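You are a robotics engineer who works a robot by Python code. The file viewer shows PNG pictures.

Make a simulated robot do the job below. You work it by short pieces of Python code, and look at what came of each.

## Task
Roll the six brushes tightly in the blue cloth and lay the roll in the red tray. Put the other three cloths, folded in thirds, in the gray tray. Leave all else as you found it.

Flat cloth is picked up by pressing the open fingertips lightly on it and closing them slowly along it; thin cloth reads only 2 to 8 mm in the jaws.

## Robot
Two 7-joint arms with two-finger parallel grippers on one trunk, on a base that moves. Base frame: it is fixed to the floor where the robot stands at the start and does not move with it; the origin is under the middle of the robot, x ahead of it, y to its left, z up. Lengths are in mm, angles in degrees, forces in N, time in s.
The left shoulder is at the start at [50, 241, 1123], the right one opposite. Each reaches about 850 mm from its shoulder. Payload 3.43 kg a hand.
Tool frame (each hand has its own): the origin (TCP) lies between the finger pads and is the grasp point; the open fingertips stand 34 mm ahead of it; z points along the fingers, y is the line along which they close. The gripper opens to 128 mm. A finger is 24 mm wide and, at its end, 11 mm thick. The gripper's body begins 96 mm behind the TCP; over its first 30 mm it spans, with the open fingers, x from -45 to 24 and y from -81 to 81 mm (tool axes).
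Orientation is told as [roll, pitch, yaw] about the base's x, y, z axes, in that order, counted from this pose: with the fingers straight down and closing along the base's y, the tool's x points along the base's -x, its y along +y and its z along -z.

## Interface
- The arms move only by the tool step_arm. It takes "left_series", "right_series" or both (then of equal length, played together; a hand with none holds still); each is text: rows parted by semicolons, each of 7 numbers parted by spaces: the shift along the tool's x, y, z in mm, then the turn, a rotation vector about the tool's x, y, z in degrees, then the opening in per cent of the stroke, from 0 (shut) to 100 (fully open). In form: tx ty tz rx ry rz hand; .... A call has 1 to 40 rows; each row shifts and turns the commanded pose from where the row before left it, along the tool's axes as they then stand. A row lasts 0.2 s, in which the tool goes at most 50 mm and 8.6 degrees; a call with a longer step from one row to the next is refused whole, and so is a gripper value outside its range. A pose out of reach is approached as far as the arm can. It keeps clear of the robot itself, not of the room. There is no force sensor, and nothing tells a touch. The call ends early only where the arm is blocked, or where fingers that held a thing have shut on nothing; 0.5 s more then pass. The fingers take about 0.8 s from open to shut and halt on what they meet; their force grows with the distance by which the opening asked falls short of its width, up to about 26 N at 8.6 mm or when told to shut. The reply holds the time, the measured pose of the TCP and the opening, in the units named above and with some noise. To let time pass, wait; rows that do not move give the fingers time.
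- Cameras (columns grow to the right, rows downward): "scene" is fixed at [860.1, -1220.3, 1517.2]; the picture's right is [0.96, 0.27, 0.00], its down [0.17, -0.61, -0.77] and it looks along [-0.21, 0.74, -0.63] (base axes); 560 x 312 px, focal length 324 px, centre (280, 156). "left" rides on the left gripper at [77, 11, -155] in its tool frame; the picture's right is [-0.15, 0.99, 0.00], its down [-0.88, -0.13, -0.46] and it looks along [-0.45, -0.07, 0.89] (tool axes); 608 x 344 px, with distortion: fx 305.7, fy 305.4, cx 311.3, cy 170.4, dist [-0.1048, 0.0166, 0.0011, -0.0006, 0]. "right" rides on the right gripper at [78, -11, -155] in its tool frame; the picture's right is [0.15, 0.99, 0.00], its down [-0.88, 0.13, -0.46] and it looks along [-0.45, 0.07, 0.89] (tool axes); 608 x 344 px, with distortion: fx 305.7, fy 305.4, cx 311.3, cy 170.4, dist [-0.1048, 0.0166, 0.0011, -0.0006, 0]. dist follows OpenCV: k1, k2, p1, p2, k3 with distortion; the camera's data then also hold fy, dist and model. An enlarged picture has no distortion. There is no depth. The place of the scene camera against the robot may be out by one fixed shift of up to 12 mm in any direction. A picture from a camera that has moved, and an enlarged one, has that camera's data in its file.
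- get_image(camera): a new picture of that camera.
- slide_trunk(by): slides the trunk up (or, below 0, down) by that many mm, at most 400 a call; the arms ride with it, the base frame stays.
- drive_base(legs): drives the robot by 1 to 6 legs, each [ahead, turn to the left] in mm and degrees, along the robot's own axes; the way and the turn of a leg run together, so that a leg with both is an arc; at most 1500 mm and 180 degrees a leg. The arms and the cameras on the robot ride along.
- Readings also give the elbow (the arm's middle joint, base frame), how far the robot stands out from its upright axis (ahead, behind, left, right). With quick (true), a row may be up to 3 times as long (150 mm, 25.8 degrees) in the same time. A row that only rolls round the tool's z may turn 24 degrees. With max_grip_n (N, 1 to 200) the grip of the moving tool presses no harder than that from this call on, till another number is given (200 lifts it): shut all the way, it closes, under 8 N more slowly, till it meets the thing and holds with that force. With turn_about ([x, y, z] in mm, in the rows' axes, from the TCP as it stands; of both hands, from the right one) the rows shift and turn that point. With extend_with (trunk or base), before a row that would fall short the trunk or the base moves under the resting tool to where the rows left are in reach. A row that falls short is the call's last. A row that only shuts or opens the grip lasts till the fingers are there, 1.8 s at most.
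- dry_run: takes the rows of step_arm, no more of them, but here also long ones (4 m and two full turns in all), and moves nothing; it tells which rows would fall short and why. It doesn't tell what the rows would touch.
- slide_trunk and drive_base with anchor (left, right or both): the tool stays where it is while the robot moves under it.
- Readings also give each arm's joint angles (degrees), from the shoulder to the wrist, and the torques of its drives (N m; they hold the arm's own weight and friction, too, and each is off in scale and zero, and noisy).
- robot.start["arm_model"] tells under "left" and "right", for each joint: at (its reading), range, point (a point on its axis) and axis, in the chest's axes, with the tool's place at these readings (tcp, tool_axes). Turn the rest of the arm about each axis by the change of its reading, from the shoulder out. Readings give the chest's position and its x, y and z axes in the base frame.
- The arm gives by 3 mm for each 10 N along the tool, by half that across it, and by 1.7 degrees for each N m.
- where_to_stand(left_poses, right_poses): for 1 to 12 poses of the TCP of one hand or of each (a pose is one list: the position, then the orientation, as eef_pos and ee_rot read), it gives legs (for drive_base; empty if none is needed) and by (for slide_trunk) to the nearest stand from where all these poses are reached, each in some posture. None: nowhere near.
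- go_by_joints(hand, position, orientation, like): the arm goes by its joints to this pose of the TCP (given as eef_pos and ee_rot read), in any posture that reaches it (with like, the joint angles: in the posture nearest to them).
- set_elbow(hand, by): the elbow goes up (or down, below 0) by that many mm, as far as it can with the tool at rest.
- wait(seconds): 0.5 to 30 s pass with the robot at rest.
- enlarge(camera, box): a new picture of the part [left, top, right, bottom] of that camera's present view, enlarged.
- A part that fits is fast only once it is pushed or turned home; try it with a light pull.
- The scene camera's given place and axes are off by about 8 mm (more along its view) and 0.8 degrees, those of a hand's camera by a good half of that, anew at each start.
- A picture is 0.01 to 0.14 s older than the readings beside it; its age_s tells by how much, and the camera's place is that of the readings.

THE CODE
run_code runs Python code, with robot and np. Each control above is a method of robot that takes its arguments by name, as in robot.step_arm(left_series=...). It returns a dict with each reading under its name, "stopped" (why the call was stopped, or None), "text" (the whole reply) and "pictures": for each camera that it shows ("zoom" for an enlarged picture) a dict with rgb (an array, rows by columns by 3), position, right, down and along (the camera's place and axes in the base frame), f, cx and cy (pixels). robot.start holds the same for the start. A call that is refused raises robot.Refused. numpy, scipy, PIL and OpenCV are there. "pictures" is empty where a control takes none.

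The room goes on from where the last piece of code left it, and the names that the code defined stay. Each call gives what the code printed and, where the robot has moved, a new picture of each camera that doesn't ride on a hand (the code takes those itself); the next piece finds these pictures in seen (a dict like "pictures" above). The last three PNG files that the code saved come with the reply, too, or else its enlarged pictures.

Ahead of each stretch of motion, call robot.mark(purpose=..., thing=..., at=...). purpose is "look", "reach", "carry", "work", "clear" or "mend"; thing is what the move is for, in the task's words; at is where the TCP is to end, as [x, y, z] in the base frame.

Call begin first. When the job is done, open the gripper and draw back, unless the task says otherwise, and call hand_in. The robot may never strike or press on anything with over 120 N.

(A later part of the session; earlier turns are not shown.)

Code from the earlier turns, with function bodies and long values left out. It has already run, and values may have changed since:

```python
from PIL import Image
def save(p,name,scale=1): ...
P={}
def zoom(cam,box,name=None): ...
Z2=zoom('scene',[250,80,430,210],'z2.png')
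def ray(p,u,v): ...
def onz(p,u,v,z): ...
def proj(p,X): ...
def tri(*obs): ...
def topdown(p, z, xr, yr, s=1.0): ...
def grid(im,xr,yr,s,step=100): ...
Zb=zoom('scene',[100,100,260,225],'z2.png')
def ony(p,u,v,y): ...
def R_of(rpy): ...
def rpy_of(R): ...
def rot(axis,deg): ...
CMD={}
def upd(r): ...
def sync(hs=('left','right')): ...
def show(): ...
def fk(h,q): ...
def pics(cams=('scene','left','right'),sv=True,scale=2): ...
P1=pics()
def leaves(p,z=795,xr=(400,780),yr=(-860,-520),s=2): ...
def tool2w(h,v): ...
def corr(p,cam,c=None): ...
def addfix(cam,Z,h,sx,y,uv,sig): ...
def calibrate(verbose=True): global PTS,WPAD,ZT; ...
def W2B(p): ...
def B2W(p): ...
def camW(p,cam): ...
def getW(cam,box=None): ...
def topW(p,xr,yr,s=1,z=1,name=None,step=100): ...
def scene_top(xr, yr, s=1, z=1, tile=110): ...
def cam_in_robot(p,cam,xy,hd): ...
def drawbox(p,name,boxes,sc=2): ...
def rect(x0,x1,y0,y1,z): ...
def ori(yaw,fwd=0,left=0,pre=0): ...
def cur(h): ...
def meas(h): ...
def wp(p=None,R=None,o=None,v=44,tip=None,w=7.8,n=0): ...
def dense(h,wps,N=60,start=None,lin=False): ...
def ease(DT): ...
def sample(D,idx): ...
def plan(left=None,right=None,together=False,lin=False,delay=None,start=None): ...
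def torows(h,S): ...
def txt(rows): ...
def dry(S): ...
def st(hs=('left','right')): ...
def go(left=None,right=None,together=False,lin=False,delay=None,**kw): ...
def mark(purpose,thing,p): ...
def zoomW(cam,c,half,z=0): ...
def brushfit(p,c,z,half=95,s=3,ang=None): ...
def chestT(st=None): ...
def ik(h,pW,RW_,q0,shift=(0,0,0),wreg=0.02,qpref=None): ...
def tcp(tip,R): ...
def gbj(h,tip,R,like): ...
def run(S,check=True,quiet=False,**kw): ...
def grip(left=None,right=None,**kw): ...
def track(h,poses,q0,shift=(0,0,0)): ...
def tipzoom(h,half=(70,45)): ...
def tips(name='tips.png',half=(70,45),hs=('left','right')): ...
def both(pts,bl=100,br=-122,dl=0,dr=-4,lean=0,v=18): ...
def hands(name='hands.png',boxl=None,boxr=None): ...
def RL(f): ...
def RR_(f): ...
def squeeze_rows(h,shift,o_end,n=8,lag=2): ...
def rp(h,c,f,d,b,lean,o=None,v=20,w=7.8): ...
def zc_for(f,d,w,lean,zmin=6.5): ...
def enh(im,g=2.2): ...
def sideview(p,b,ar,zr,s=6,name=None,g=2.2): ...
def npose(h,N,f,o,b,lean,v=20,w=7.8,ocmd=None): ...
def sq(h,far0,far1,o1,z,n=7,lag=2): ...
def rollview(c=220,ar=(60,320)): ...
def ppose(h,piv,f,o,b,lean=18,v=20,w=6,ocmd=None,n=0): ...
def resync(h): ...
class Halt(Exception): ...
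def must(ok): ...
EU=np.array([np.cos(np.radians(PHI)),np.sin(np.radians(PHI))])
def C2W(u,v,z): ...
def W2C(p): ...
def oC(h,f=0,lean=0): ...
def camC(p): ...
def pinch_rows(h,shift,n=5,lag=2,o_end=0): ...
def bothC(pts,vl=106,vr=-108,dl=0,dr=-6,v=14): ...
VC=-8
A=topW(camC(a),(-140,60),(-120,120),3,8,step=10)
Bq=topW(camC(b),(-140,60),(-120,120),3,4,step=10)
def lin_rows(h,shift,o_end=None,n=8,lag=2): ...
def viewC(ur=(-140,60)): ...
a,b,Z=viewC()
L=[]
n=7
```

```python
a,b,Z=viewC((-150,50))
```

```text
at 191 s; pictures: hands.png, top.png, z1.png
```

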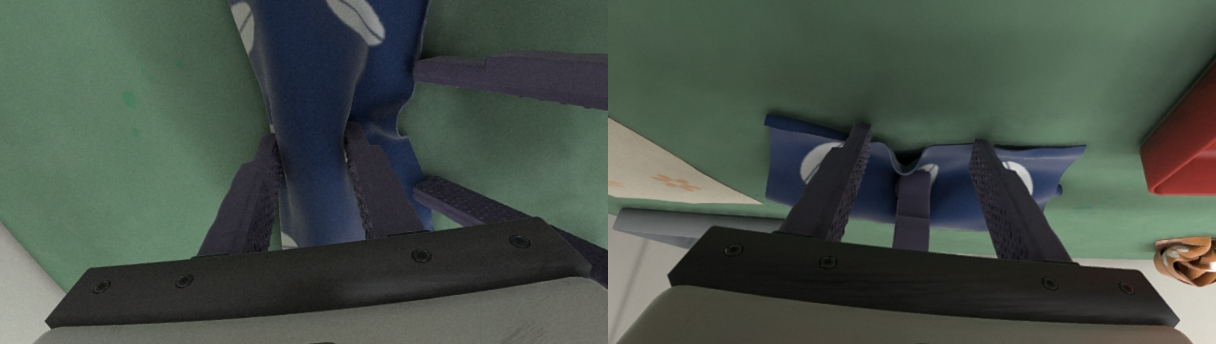

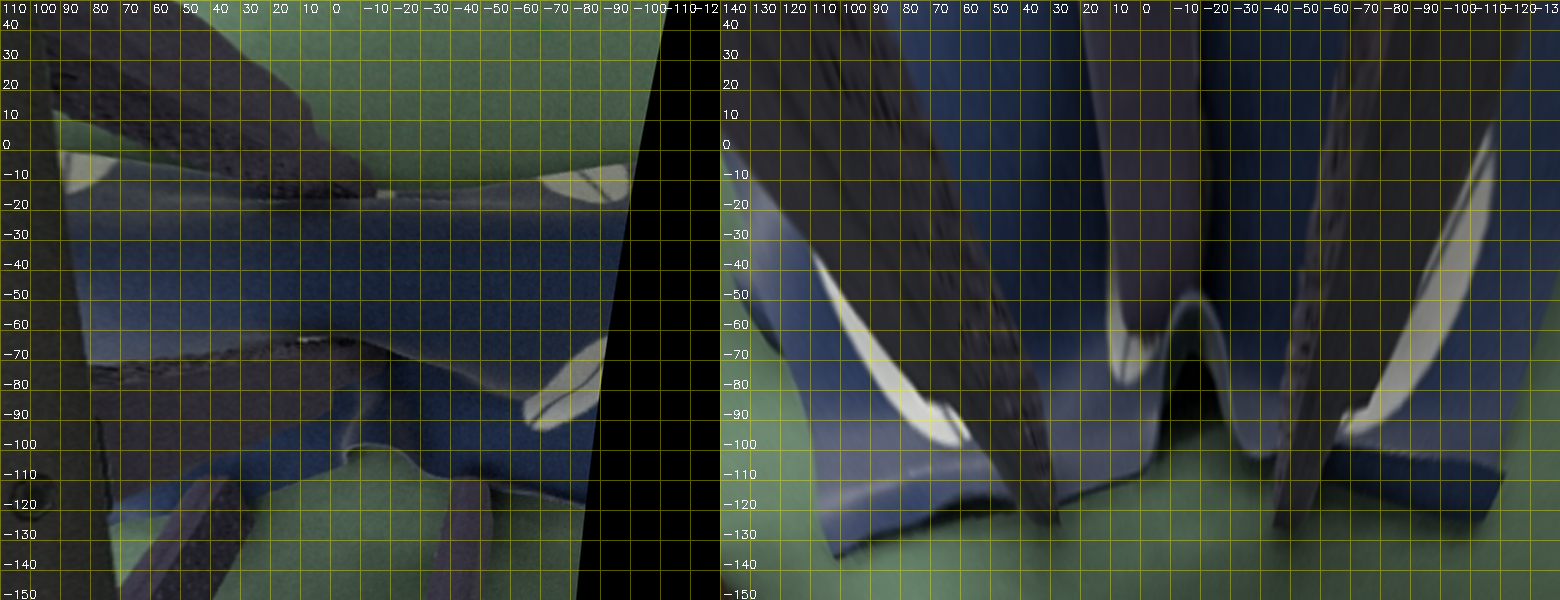

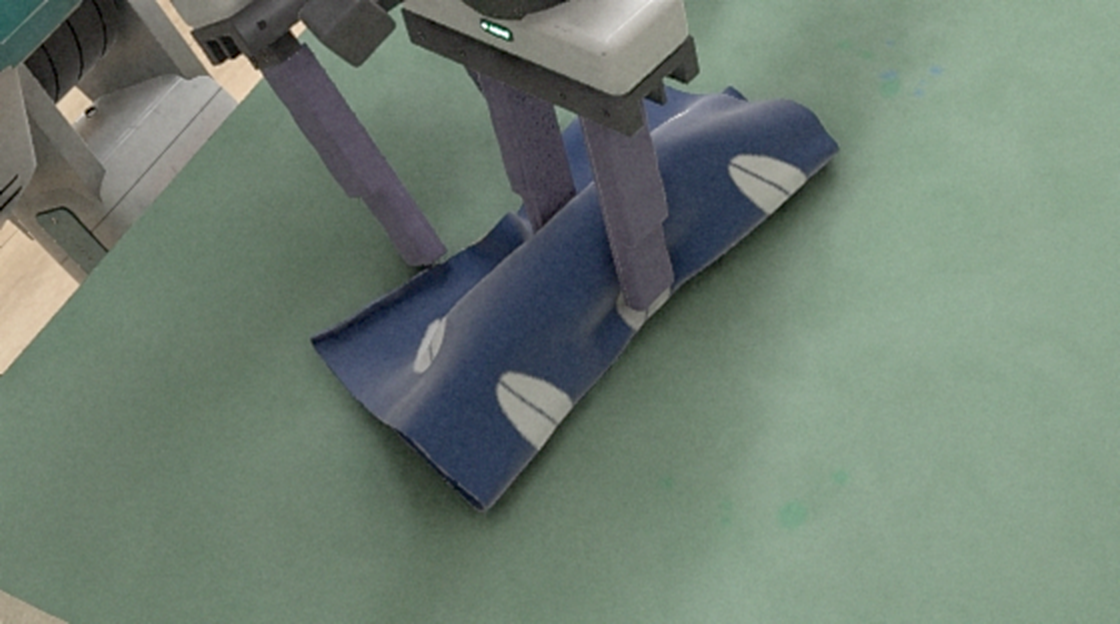

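```python
def secview(p,v,ur,zr,s=4):
    q=camC(p);return sideview(q,v,ur,zr,s,g=1.6)
ims=[]
for v in(-45,25):
    ims.append(np.hstack([secview(p,v,(-120,20),(-10,80)) for p in (b,Z,a)]))
Image.fromarray(np.vstack(ims)).save('top.png')
zb=getW('right',[200,90,420,240]);Image.fromarray(enh(zb['rgb'],1.8)).resize((1216,692)).save('z2.png')
print(camC(b)['position'],camC(a)['position'],camC(Z)['position'])
```

```text
[-299.47880608  -22.9058151   111.95567501] [-82.9787434  -83.31276745 199.94780742] [ 363.48575822 -417.58055297  721.25122595]
at 191 s; pictures: top.png, z2.png
```

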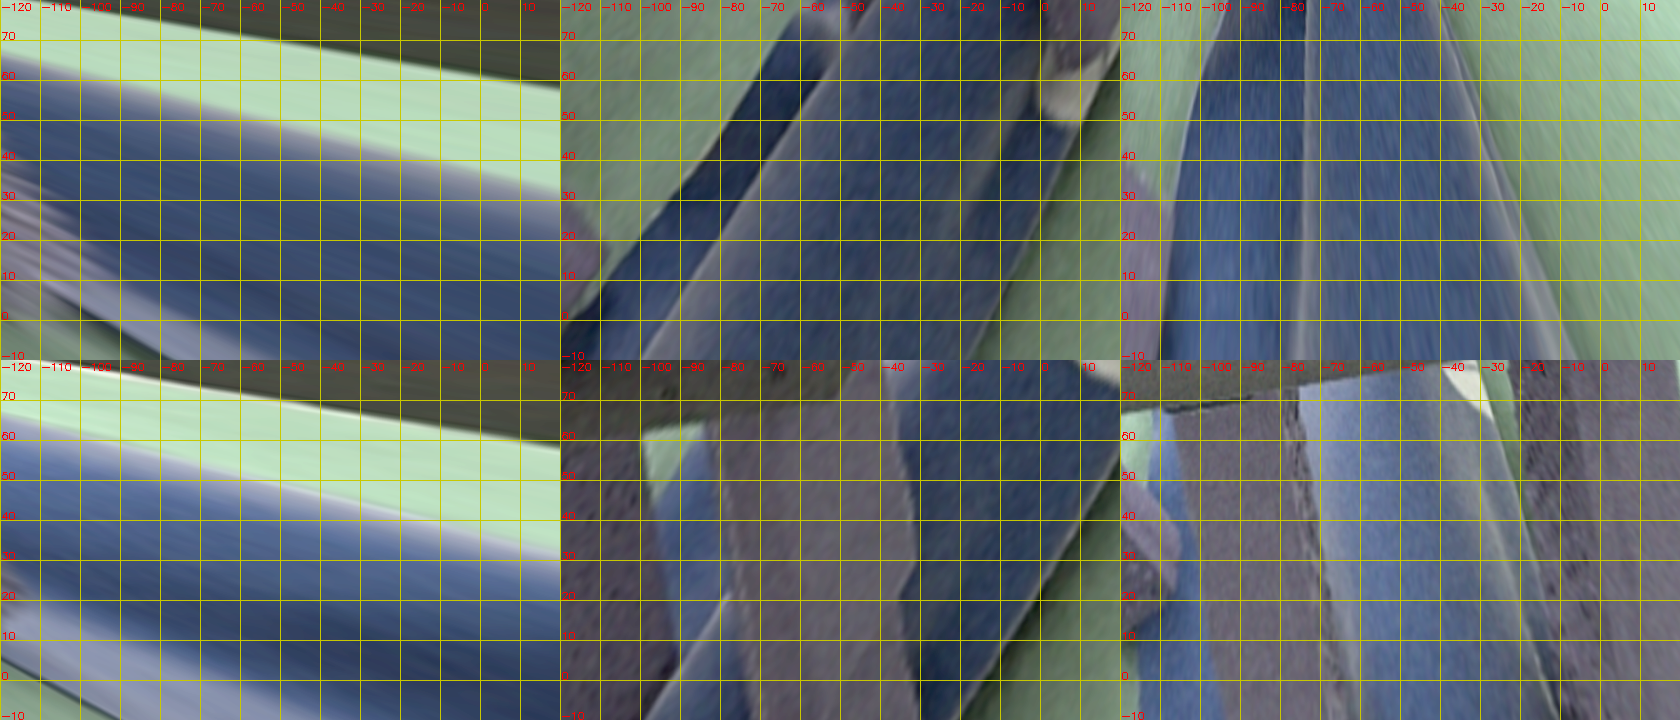

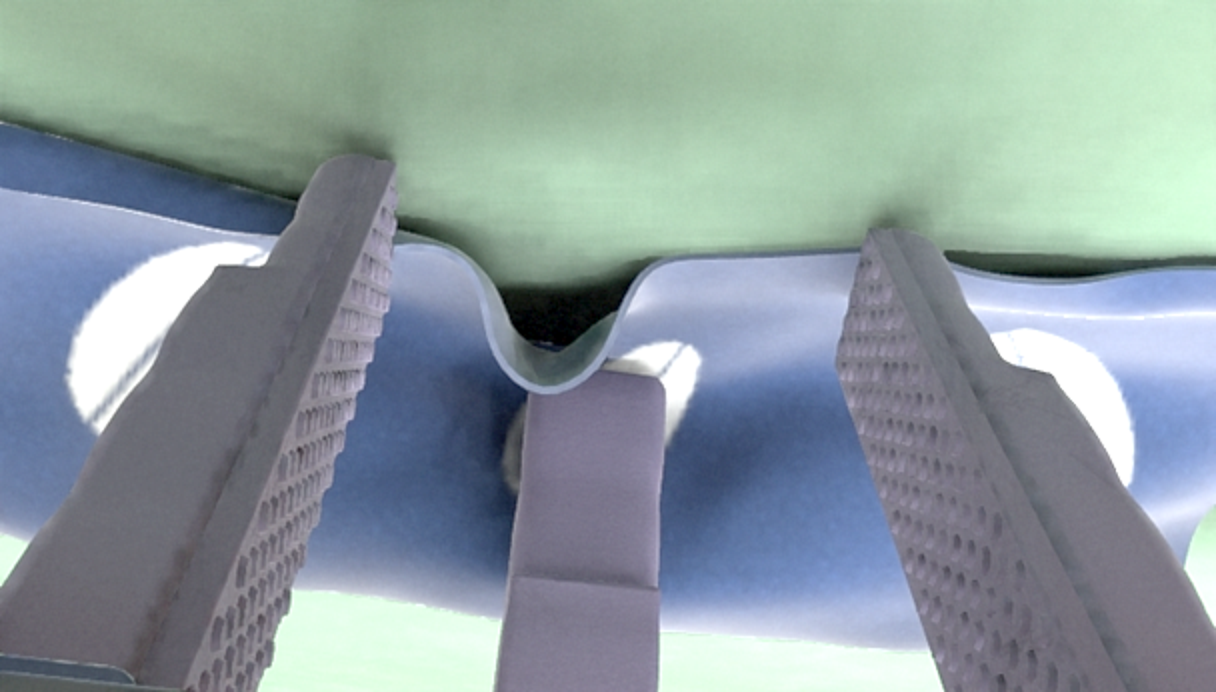

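```python
CMD['left'][2]=42
mark('work','blue cloth roll',C2W(-110,-13,38))
must(go(right=[wp(tip=C2W(-108,-13,22),o=24,n=3,v=10),wp(tip=C2W(-92,-13,21),o=20,v=10),wp(tip=C2W(-89,-13,8.6),v=6)],
        left=[wp(tip=C2W(-41,VC,10.5),R=oC('left',3),n=4)]))
zb=getW('right',[200,90,420,240]);Image.fromarray(enh(zb['rgb'],1.8)).save('z2.png')
must(run({'right':lin_rows('right',np.r_[-21*EU,0],n=7,lag=0)},check=False));st(['left'])
a,b,Z=viewC((-150,50))
```

```text
left tip [230.7  -5.   14.4] err [ 0.2 -0.2  3.8] rerr 0.5 open 42.9 q [96, 13, -106, 96, -88, 74, -22] t 193.1
right tip [183.    2.2  11.9] err [ 0.3 -0.1  3.2] rerr 0.3 open 20.3 q [104, -12, -120, 116, -116, 87, -32] t 193.1
right tip [165.5   7.3  11.6] err [3.1 0.1 2.8] rerr 0.7 open 20.3 q [104, -14, -119, 117, -115, 89, -30] t 194.8
left tip [230.6  -5.   14.1] err [ 0.1 -0.3  3.5] rerr 0.5 open 43.5 q [96, 13, -106, 96, -88, 74, -22] t 194.8
at 195 s; pictures: scene, hands.png, top.png, z1.png
```

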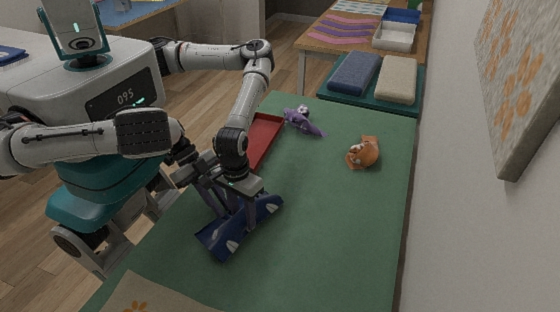

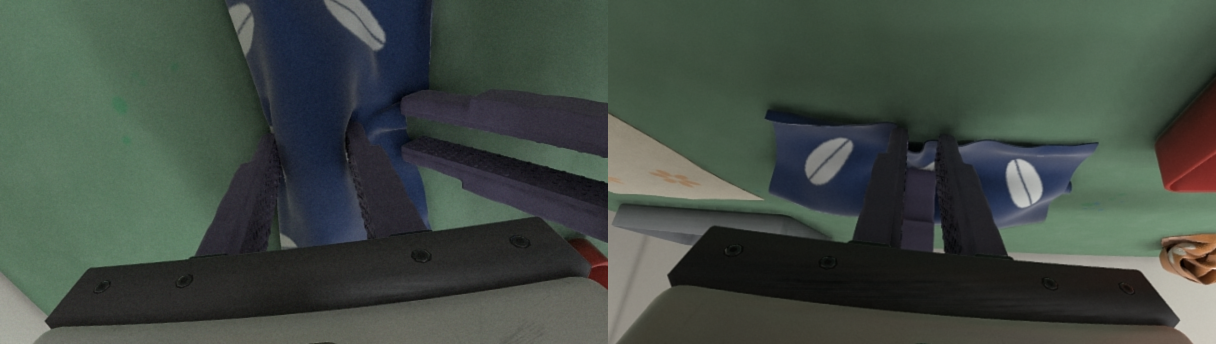

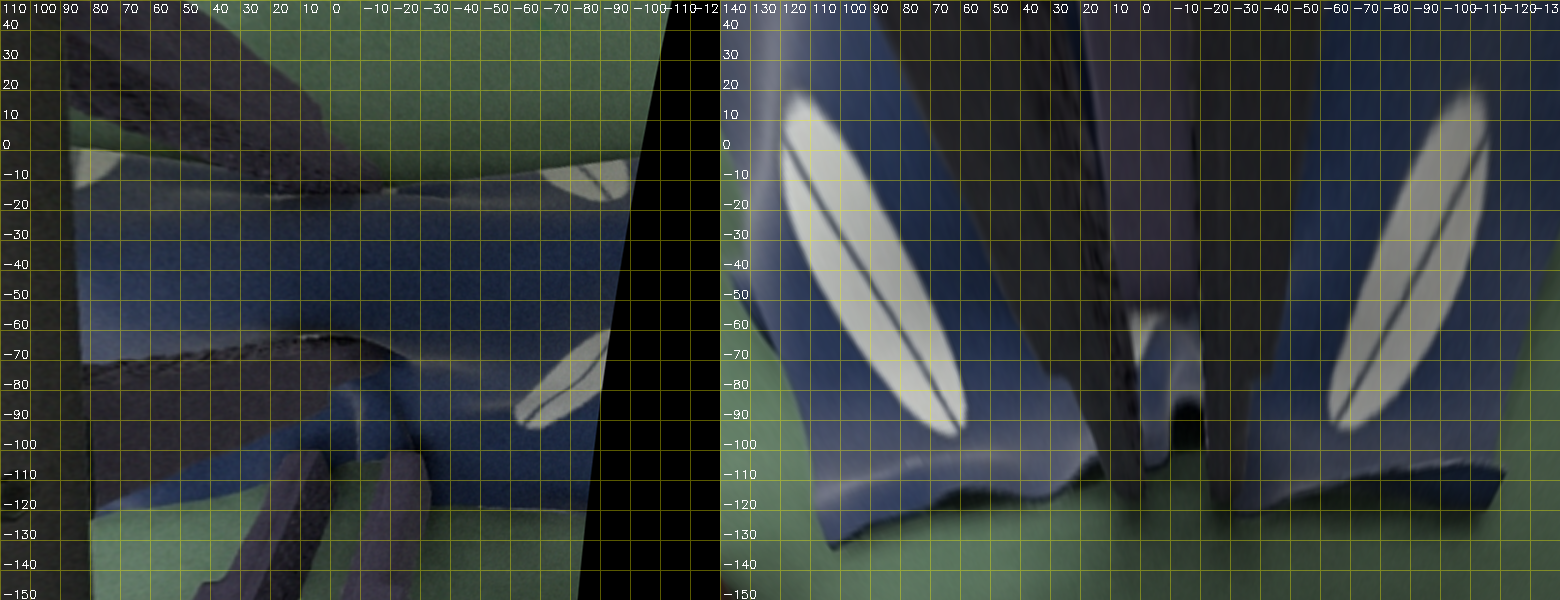

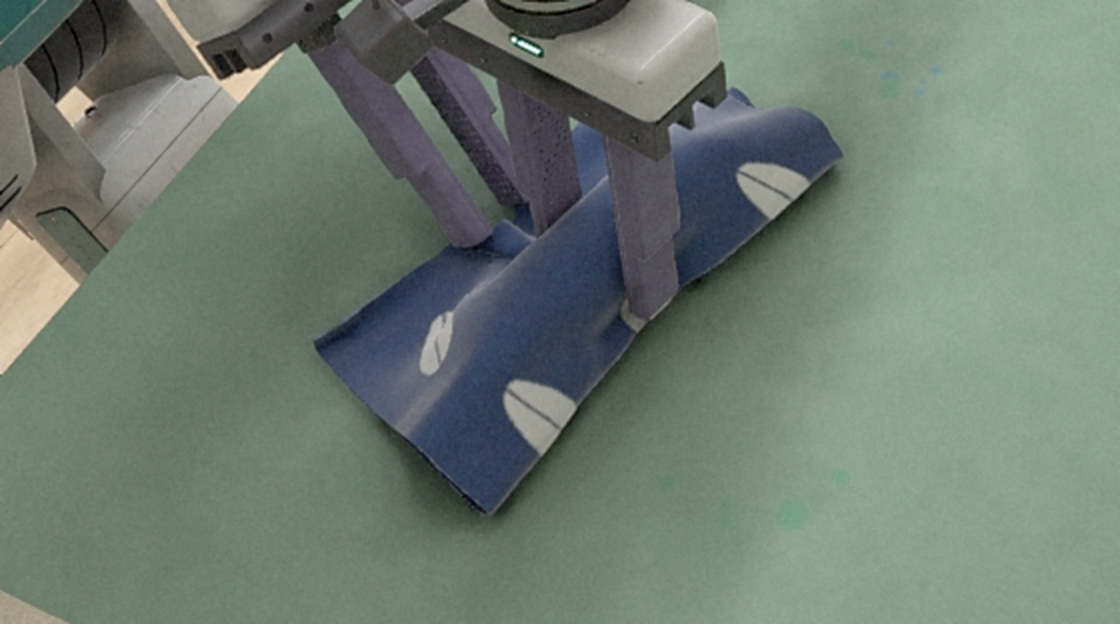

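```python
mark('mend','blue cloth roll',C2W(-112,-10,40))
must(go(right=[wp(tip=C2W(-107,-12,19),v=8),wp(tip=C2W(-93,-10,19),v=8),wp(tip=C2W(-91,-10,10.5),v=6)],
        left=[wp(tip=C2W(-41,VC,15),R=oC('left',3),n=3)]))
must(run({'right':lin_rows('right',[0,0,0],0,n=3,lag=2)},check=False))
zb=getW('right',[230,90,400,190]);za=getW('left',[300,80,470,180]);Image.fromarray(enh(np.hstack([za['rgb'],zb['rgb']]),1.8)).save('z2.png')
```

```text
left tip [230.2  -4.9  15.1] err [-0.1 -0.3  0.1] rerr 0.2 open 42.6 q [96, 13, -105, 96, -88, 74, -22] t 196.3
right tip [182.8   6.   11.9] err [1.4 0.3 1.4] rerr 0.1 open 20.3 q [104, -12, -119, 116, -115, 87, -33] t 196.3
right tip [181.7   6.1  12. ] err [0.3 0.5 1.5] rerr 0.3 open 0.0 q [104, -12, -119, 116, -115, 87, -33] t 202.7
at 203 s; pictures: scene, z2.png
```

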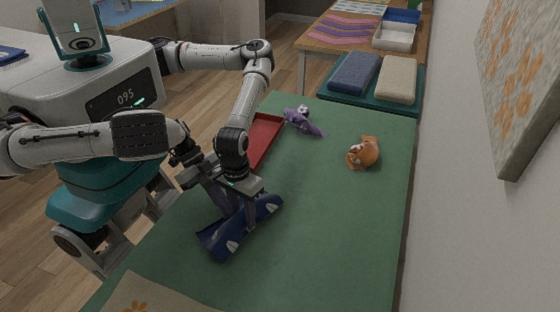

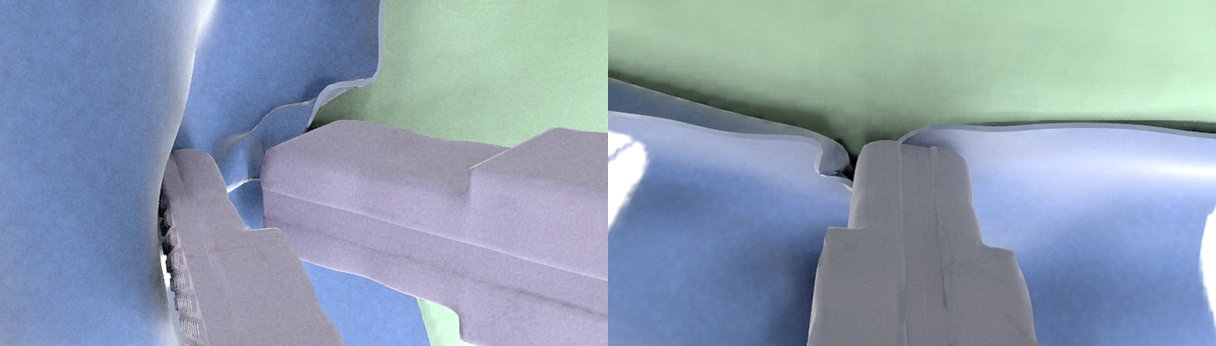

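```python
mark('mend','blue cloth roll',C2W(-128,-8,36))
must(go(right=[wp(tip=C2W(-95,-10,30),v=10),wp(tip=C2W(-90,-8,28),o=50,n=3,v=10),wp(tip=C2W(-88,-8,9.6),v=7)],quiet=True))
must(grip(left=45.5,quiet=True))
must(run({'right':lin_rows('right',np.r_[-19*EU,0],n=7,lag=0)},check=False));st(['left'])
a,b,Z=viewC((-150,50))
```

```text
right tip [170.   10.9  12. ] err [ 3.5 -0.4  2.2] rerr 0.6 open 50.2 q [104, -14, -118, 116, -115, 89, -31] t 207.6
left tip [229.1  -4.6  14.2] err [-1.2  0.  -0.8] rerr 0.1 open 45.9 q [96, 13, -105, 96, -88, 74, -22] t 207.6
at 208 s; pictures: scene, hands.png, top.png, z1.png
```

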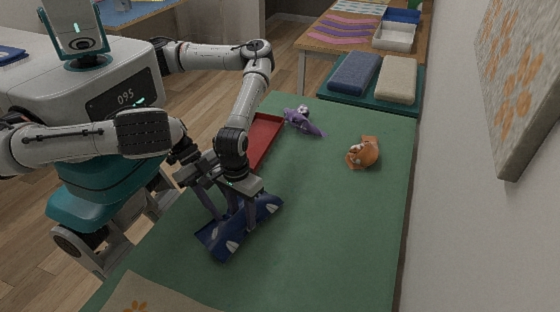

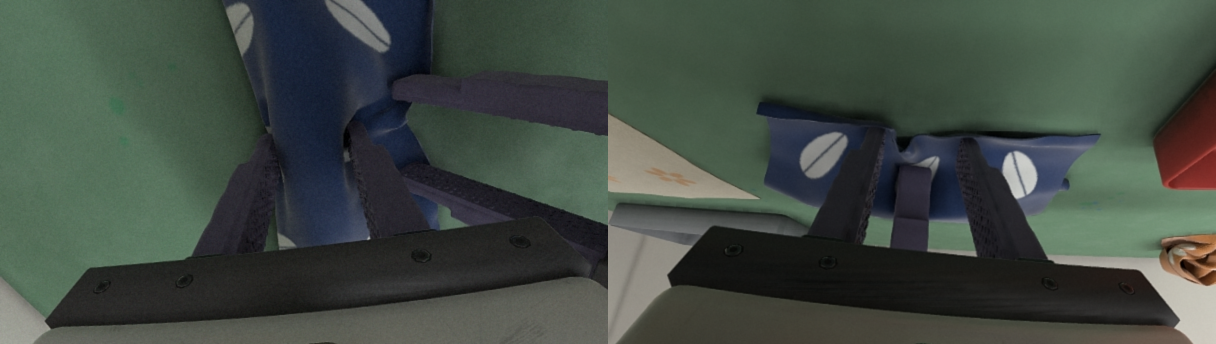

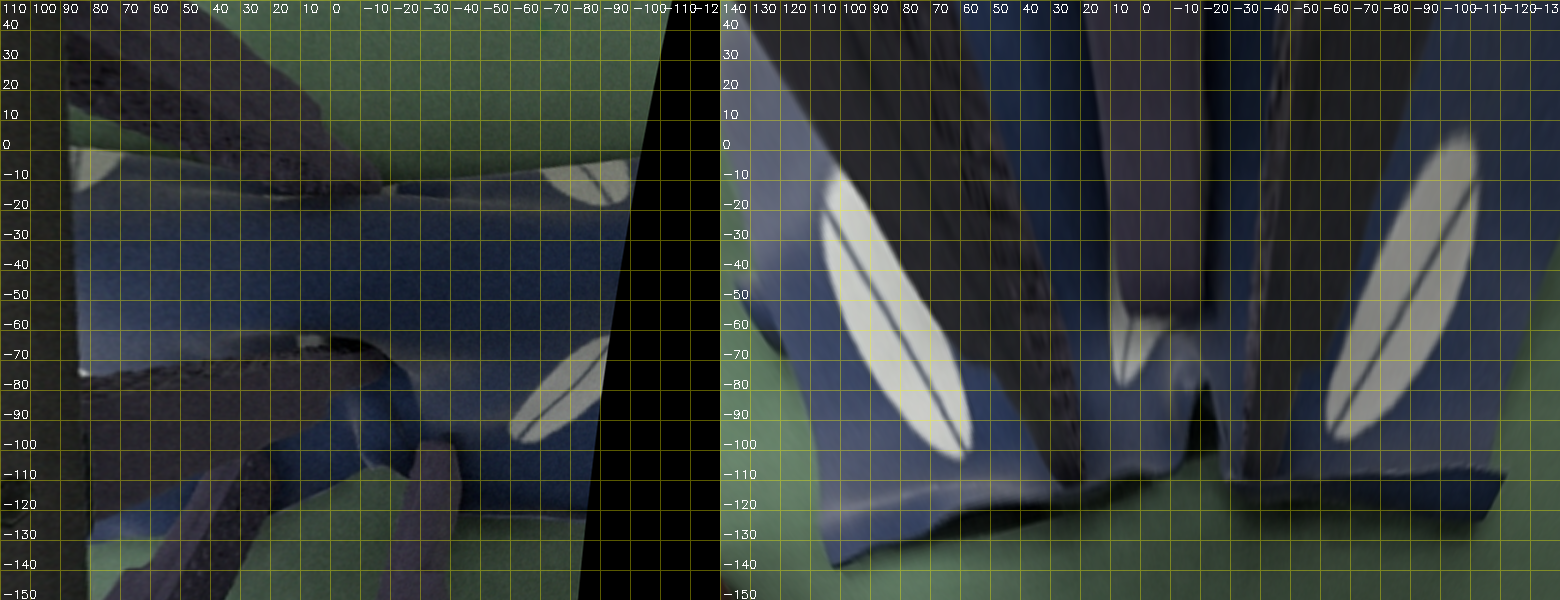

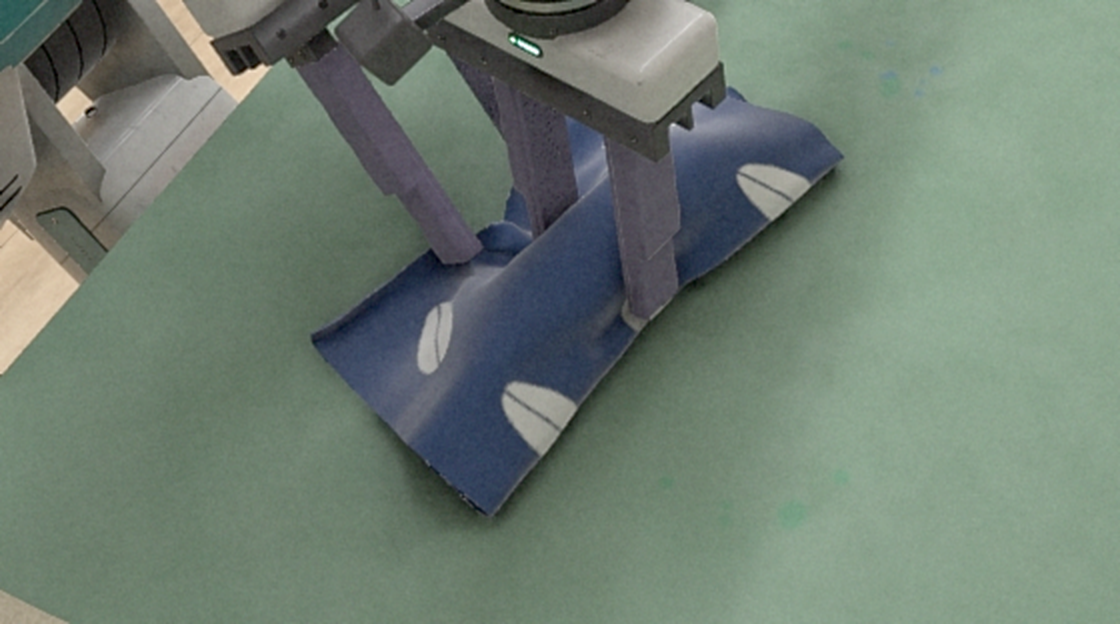

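```python
S0=camW(P['scene'],'scene');Z2w=camW(Z2,'scene');L1=camW(P1['left'],'left');Rr0=camW(P['right'],'right');Z1w=camW(Zb,'scene')
ims=[topW(p,(-10,200),(130,560),2.5,36,step=20) for p in (Z1w,L1,Rr0)]
Image.fromarray(np.vstack(ims)).save('top.png')
```

```text
at 208 s; pictures: top.png
```

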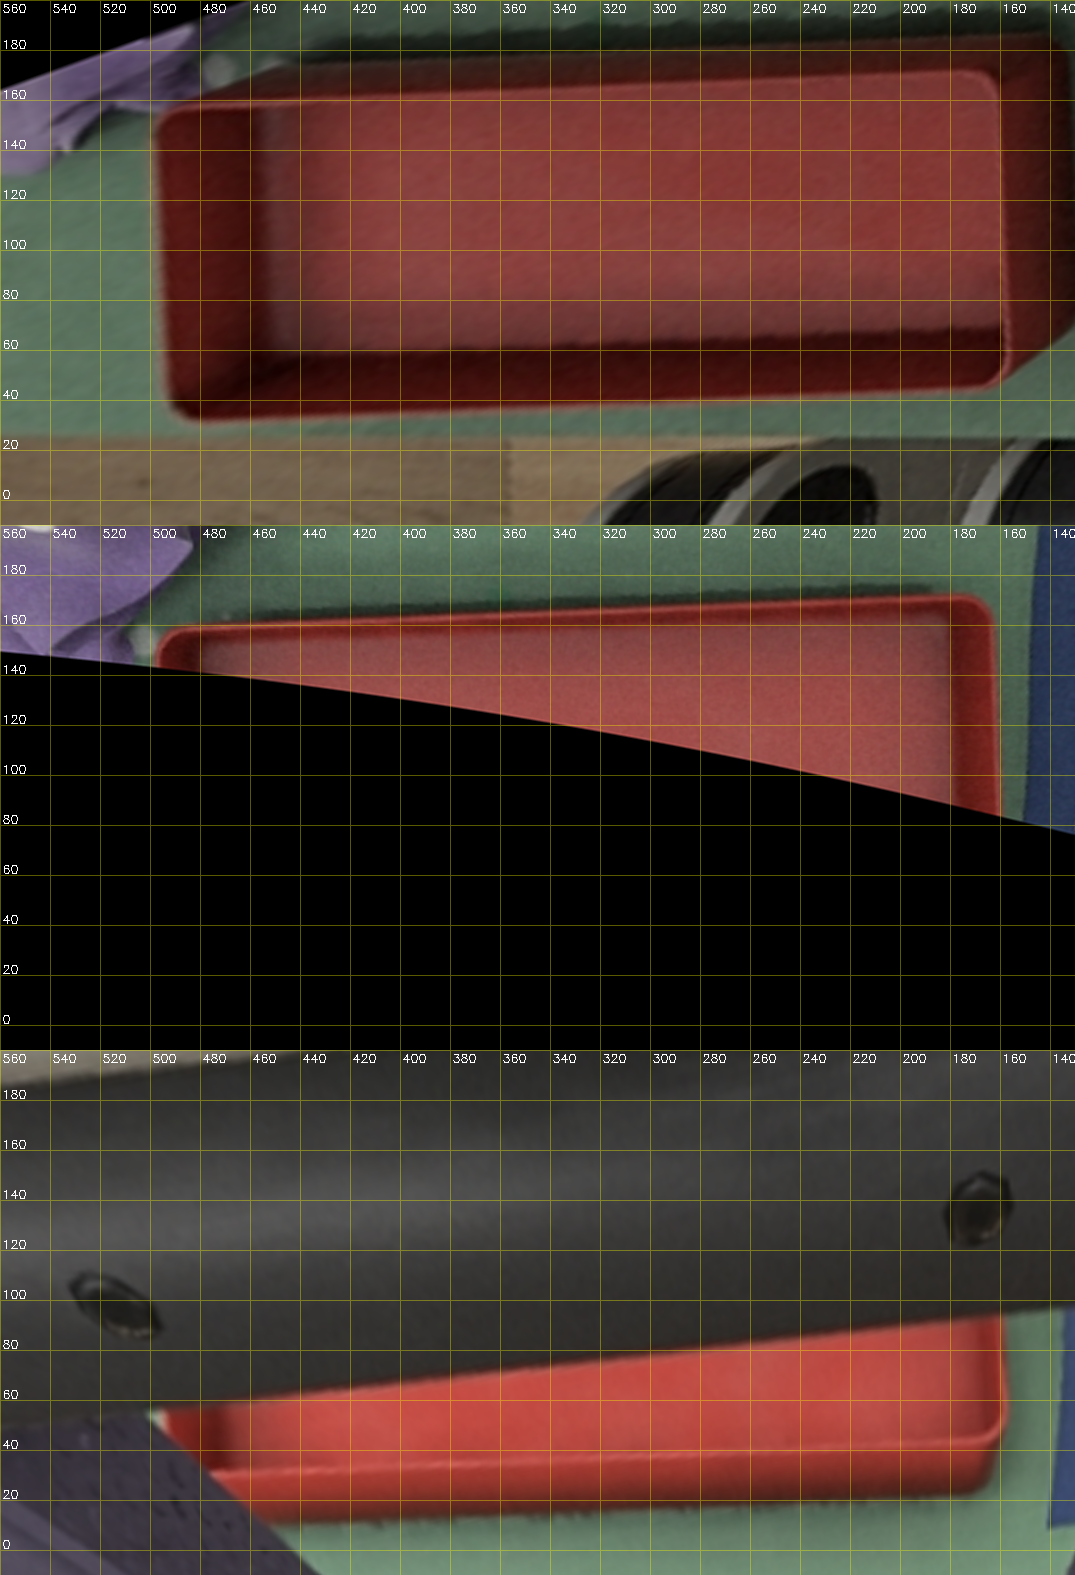

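```python
import inspect
print(tips())
print(CMD['left'][2],CMD['right'][2])
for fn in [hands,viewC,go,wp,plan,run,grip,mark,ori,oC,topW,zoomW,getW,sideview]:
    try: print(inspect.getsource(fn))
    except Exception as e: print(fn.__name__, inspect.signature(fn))
hands()
```

```text
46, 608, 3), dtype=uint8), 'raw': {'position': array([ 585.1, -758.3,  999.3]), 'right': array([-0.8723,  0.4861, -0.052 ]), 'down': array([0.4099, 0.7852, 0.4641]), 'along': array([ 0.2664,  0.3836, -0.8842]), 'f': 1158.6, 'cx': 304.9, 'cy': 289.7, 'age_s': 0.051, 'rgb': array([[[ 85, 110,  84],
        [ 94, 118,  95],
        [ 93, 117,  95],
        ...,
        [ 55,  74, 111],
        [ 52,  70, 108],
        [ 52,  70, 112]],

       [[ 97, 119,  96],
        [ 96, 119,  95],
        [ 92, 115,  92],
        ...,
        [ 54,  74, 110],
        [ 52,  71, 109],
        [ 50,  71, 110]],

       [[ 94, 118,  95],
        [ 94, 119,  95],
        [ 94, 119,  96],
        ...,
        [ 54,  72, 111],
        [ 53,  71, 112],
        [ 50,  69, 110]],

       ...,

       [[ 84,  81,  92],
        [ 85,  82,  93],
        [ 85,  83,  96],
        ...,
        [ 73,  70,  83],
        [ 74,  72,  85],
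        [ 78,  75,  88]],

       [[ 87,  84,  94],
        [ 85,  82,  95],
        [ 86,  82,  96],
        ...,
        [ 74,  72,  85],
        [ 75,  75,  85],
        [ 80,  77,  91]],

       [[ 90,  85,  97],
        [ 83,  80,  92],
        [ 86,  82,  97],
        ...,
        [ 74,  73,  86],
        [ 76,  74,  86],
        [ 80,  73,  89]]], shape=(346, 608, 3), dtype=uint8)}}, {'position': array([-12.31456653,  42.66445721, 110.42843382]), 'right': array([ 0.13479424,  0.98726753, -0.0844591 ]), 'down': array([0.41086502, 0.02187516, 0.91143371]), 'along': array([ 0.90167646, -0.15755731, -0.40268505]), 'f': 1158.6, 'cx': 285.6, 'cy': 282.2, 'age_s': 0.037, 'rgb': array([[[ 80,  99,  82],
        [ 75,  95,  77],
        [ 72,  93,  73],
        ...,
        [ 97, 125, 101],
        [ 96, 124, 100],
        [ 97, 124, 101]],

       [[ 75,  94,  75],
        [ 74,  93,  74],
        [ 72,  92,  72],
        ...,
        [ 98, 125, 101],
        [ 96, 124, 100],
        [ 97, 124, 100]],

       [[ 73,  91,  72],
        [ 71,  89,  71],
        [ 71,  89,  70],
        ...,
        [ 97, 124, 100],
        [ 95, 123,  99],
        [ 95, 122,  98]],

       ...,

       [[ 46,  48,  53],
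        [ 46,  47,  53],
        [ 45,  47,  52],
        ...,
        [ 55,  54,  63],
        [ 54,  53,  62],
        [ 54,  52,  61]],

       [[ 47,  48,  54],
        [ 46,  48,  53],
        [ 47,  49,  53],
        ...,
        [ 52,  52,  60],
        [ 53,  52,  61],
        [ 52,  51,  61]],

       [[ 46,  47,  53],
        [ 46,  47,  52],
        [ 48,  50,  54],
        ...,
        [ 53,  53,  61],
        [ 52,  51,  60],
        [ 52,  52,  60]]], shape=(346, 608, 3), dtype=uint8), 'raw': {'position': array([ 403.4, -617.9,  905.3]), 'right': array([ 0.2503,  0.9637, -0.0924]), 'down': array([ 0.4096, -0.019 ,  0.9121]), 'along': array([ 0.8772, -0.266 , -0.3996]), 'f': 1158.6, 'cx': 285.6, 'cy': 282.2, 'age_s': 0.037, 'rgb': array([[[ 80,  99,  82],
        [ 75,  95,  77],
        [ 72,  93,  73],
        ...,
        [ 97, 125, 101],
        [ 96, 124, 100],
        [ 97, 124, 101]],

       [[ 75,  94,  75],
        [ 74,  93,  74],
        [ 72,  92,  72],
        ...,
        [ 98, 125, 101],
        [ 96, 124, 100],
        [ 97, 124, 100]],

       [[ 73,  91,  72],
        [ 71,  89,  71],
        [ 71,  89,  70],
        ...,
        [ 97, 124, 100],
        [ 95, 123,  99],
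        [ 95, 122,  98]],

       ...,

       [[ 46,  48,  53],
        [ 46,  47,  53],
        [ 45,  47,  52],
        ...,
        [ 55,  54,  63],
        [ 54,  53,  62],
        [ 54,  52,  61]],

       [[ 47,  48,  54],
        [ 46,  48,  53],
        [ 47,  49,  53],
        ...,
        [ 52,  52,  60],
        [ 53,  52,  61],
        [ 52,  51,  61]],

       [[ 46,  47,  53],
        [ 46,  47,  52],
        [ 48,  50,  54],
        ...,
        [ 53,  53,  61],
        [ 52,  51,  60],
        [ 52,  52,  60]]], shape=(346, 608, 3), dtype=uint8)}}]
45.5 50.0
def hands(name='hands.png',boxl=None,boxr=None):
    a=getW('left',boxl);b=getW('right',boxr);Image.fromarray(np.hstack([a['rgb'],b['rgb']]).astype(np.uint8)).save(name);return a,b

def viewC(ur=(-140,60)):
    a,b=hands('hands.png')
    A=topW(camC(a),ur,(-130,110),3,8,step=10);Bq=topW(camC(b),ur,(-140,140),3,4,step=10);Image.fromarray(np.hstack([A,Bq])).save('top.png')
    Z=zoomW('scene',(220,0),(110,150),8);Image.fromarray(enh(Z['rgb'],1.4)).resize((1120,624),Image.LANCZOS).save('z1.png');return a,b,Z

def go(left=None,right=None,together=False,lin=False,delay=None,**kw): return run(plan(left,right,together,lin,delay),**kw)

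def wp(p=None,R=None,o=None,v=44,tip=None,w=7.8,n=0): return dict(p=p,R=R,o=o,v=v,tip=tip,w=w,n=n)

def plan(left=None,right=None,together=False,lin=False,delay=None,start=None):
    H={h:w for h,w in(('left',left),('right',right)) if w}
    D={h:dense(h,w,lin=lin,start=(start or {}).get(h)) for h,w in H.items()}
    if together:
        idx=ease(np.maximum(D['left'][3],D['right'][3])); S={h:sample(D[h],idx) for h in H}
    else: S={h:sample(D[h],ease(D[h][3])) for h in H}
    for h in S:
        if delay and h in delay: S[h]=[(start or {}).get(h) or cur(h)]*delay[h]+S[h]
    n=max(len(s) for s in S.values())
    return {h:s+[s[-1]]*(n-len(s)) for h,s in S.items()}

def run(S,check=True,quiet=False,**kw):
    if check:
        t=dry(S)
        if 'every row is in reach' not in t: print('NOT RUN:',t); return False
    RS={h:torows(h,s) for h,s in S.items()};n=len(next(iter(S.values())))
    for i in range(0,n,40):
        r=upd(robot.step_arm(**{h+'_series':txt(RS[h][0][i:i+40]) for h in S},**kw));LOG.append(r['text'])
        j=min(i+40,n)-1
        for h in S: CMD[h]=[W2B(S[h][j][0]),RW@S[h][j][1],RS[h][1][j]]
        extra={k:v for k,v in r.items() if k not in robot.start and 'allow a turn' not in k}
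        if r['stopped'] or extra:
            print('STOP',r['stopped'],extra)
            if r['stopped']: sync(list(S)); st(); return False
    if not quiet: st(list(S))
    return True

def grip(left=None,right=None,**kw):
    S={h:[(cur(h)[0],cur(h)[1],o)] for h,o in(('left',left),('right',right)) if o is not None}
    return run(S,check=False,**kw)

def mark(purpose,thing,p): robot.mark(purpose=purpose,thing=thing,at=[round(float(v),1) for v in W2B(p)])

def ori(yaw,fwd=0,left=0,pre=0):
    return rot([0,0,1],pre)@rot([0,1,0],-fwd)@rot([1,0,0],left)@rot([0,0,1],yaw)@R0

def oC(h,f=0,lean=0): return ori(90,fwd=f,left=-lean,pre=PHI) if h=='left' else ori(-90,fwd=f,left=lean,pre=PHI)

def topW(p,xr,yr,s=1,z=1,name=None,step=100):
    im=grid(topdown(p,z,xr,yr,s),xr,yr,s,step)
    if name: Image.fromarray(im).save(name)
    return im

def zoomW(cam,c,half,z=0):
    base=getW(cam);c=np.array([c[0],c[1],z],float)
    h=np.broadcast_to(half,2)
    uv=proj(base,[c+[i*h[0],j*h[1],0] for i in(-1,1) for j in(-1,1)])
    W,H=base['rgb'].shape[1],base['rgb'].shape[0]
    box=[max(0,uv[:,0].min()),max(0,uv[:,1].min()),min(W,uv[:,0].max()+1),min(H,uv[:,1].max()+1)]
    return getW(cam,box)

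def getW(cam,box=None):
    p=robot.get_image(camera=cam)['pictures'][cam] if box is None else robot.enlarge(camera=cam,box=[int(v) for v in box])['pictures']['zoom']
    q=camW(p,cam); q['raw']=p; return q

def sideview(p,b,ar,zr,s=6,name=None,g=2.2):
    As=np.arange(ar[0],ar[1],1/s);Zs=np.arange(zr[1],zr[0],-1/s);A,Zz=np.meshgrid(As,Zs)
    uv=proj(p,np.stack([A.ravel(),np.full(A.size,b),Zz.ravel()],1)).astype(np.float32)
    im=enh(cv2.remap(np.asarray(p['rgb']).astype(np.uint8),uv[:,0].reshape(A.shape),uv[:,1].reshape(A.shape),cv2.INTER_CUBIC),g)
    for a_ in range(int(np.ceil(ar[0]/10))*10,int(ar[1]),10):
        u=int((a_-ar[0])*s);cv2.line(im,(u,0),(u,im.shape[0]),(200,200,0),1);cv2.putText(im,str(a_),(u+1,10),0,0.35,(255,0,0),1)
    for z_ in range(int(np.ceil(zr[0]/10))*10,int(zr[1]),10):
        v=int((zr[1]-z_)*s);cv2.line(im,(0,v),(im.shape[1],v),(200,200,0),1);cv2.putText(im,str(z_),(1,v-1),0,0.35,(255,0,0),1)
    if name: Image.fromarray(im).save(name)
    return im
at 208 s; pictures: tips.png, hands.png
```

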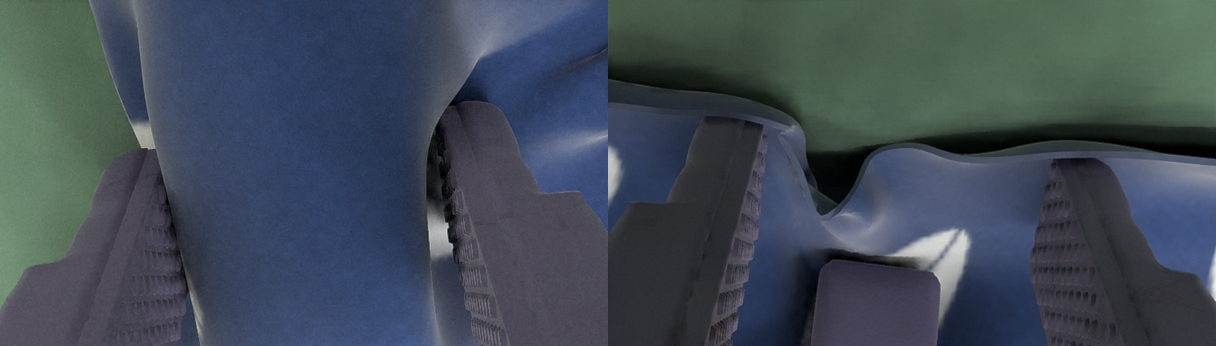

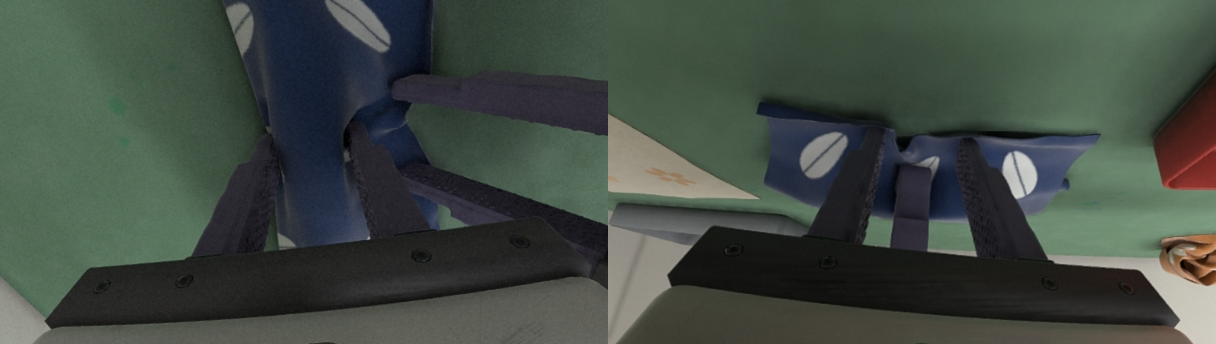

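```python
mark('work','roll of brushes in the blue cloth',cur('left')[0])
must(grip(left=35))
_=hands(); _=tips()
```

```text
left tip [228.7  -4.7  16. ] err [-1.5 -0.   1. ] rerr 0.2 open 35.5 q [96, 13, -105, 96, -88, 75, -22] t 208.8
at 209 s; pictures: scene, hands.png, tips.png
```

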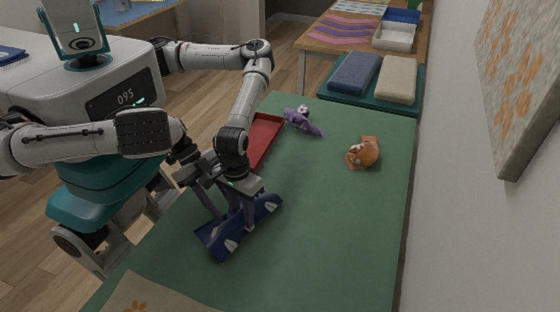

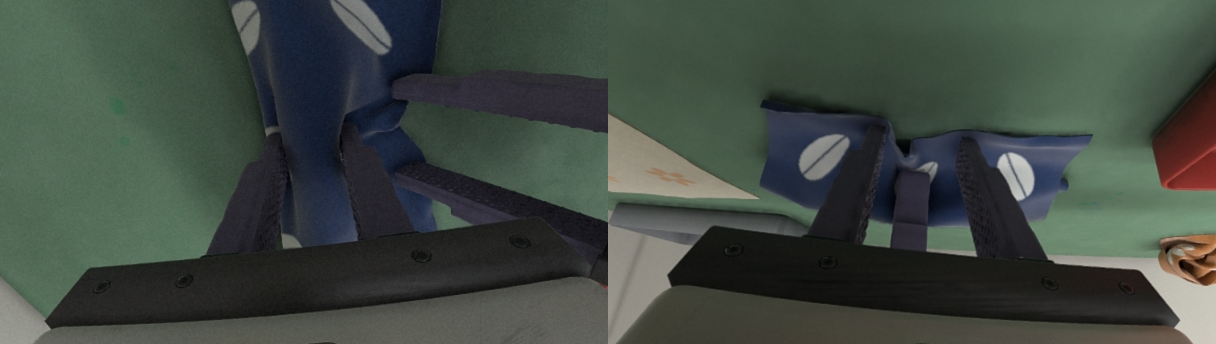

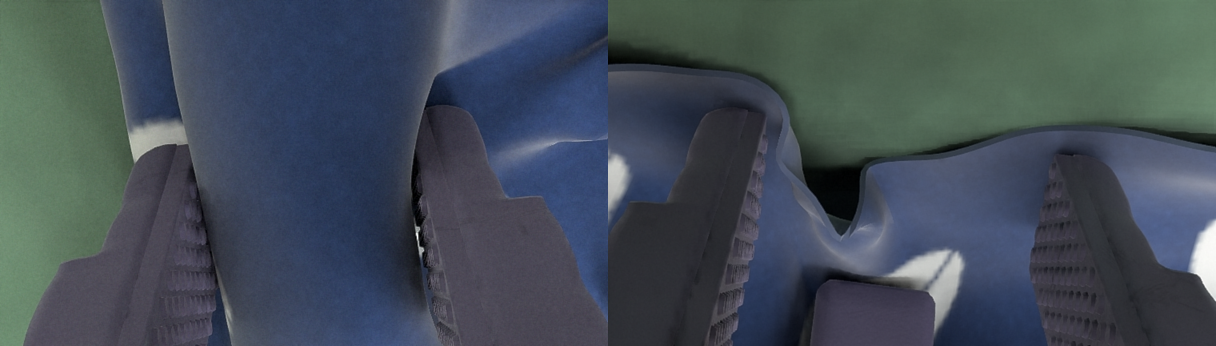

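```python
must(grip(left=27))
_=hands(); _=tips()
Z=zoomW('scene',(220,0),(110,150),8);Image.fromarray(enh(Z['rgb'],1.4)).resize((1120,624),Image.LANCZOS).save('z1.png')
```

```text
left tip [227.9  -4.8  17.7] err [-2.1 -0.3  2.7] rerr 0.5 open 30.2 q [97, 13, -105, 95, -87, 75, -22] t 210.3
at 210 s; pictures: scene, hands.png, tips.png, z1.png
```

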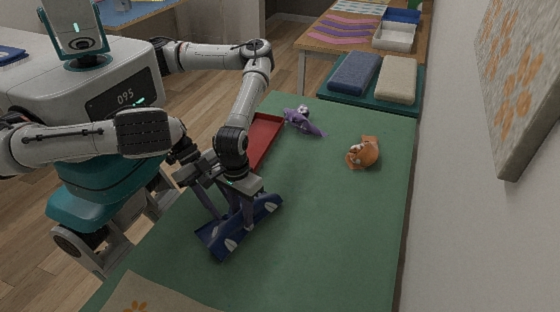

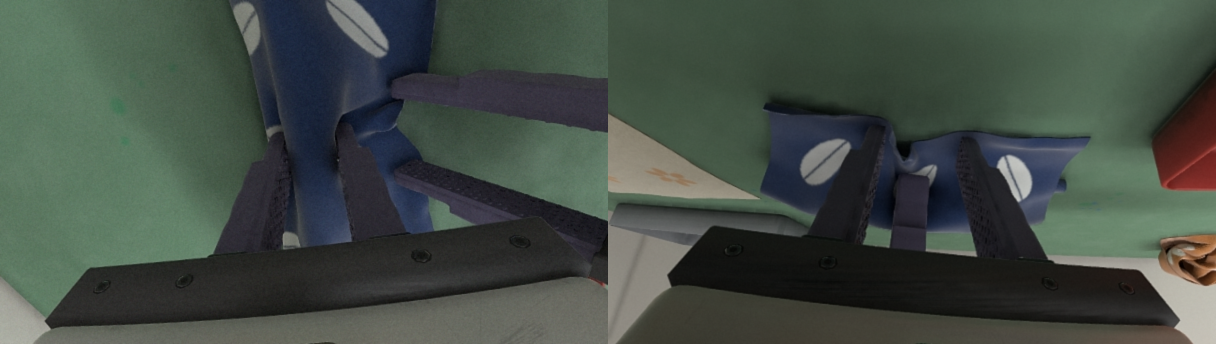

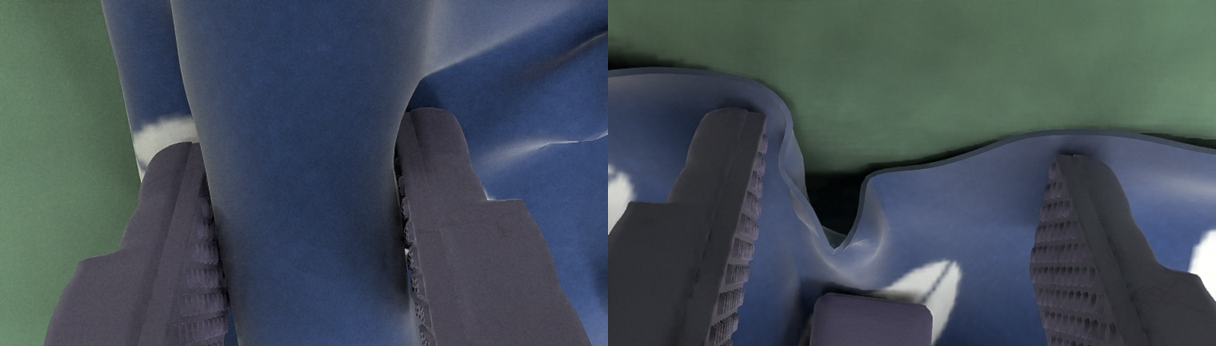

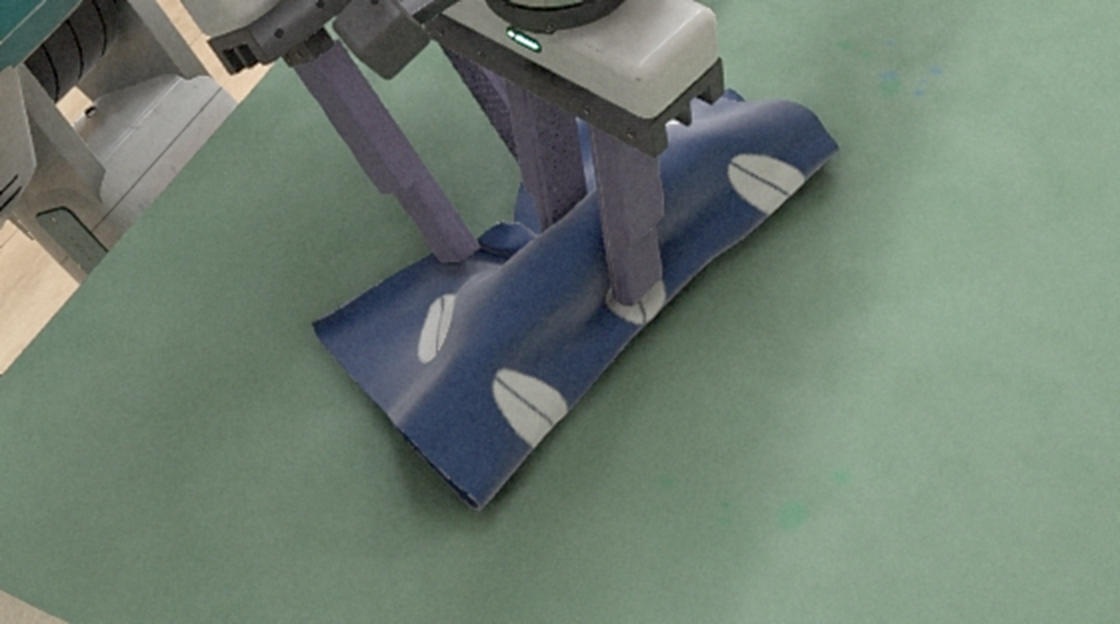

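```python
pl,Rl,ol=cur('left'); pr,Rr,orr=cur('right')
tl=pl+Rl[:,2]*34; tr=pr+Rr[:,2]*34
print(tl,tr)
mark('carry','roll of brushes in the blue cloth',pl+[0,0,62])
S=plan(left=[wp(tip=tl+[0,0,3],R=Rl,o=24,n=2),wp(tip=tl+[0,4,62],R=Rl,o=24,v=14)],
       right=[wp(tip=tr+[-10,0,14],R=Rr,o=50,v=15),wp(tip=[130,-70,70],R=ori(0,fwd=38,pre=5),o=50,v=30)])
print(len(S['left']))
must(run(S))
_=hands()
Z=zoomW('scene',(220,0),(110,150),50);Image.fromarray(enh(Z['rgb'],1.4)).resize((1120,624),Image.LANCZOS).save('z1.png')
```

```text
[230.29028157  -4.69795998  15.        ] [166.30688847  11.49232749   9.6       ]
8
NOT RUN: right hand would fall short: row 3, 4, 5, 6 (row 3: the arm would meet the robot's body; short by 8.0 mm and 2.0 degrees; no clear posture reaches the last pose from here; it does with the base -100.0 mm ahead and 0.0 to the left; it does with the tool turned by [-8.0, 11.0, -7.0] degrees about the base axes; with extend_with the robot looks for a place from which the rows are in reach)
Traceback (most recent call last):
  File "code84", line 8, in <module>
    must(run(S))
    ~~~~^^^^^^^^
  File "code58", line 4, in must
    if not ok: raise Halt('stopped')
               ^^^^^^^^^^^^^^^^^^^^^
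Halt: stopped
at 210 s; pictures: scene
```

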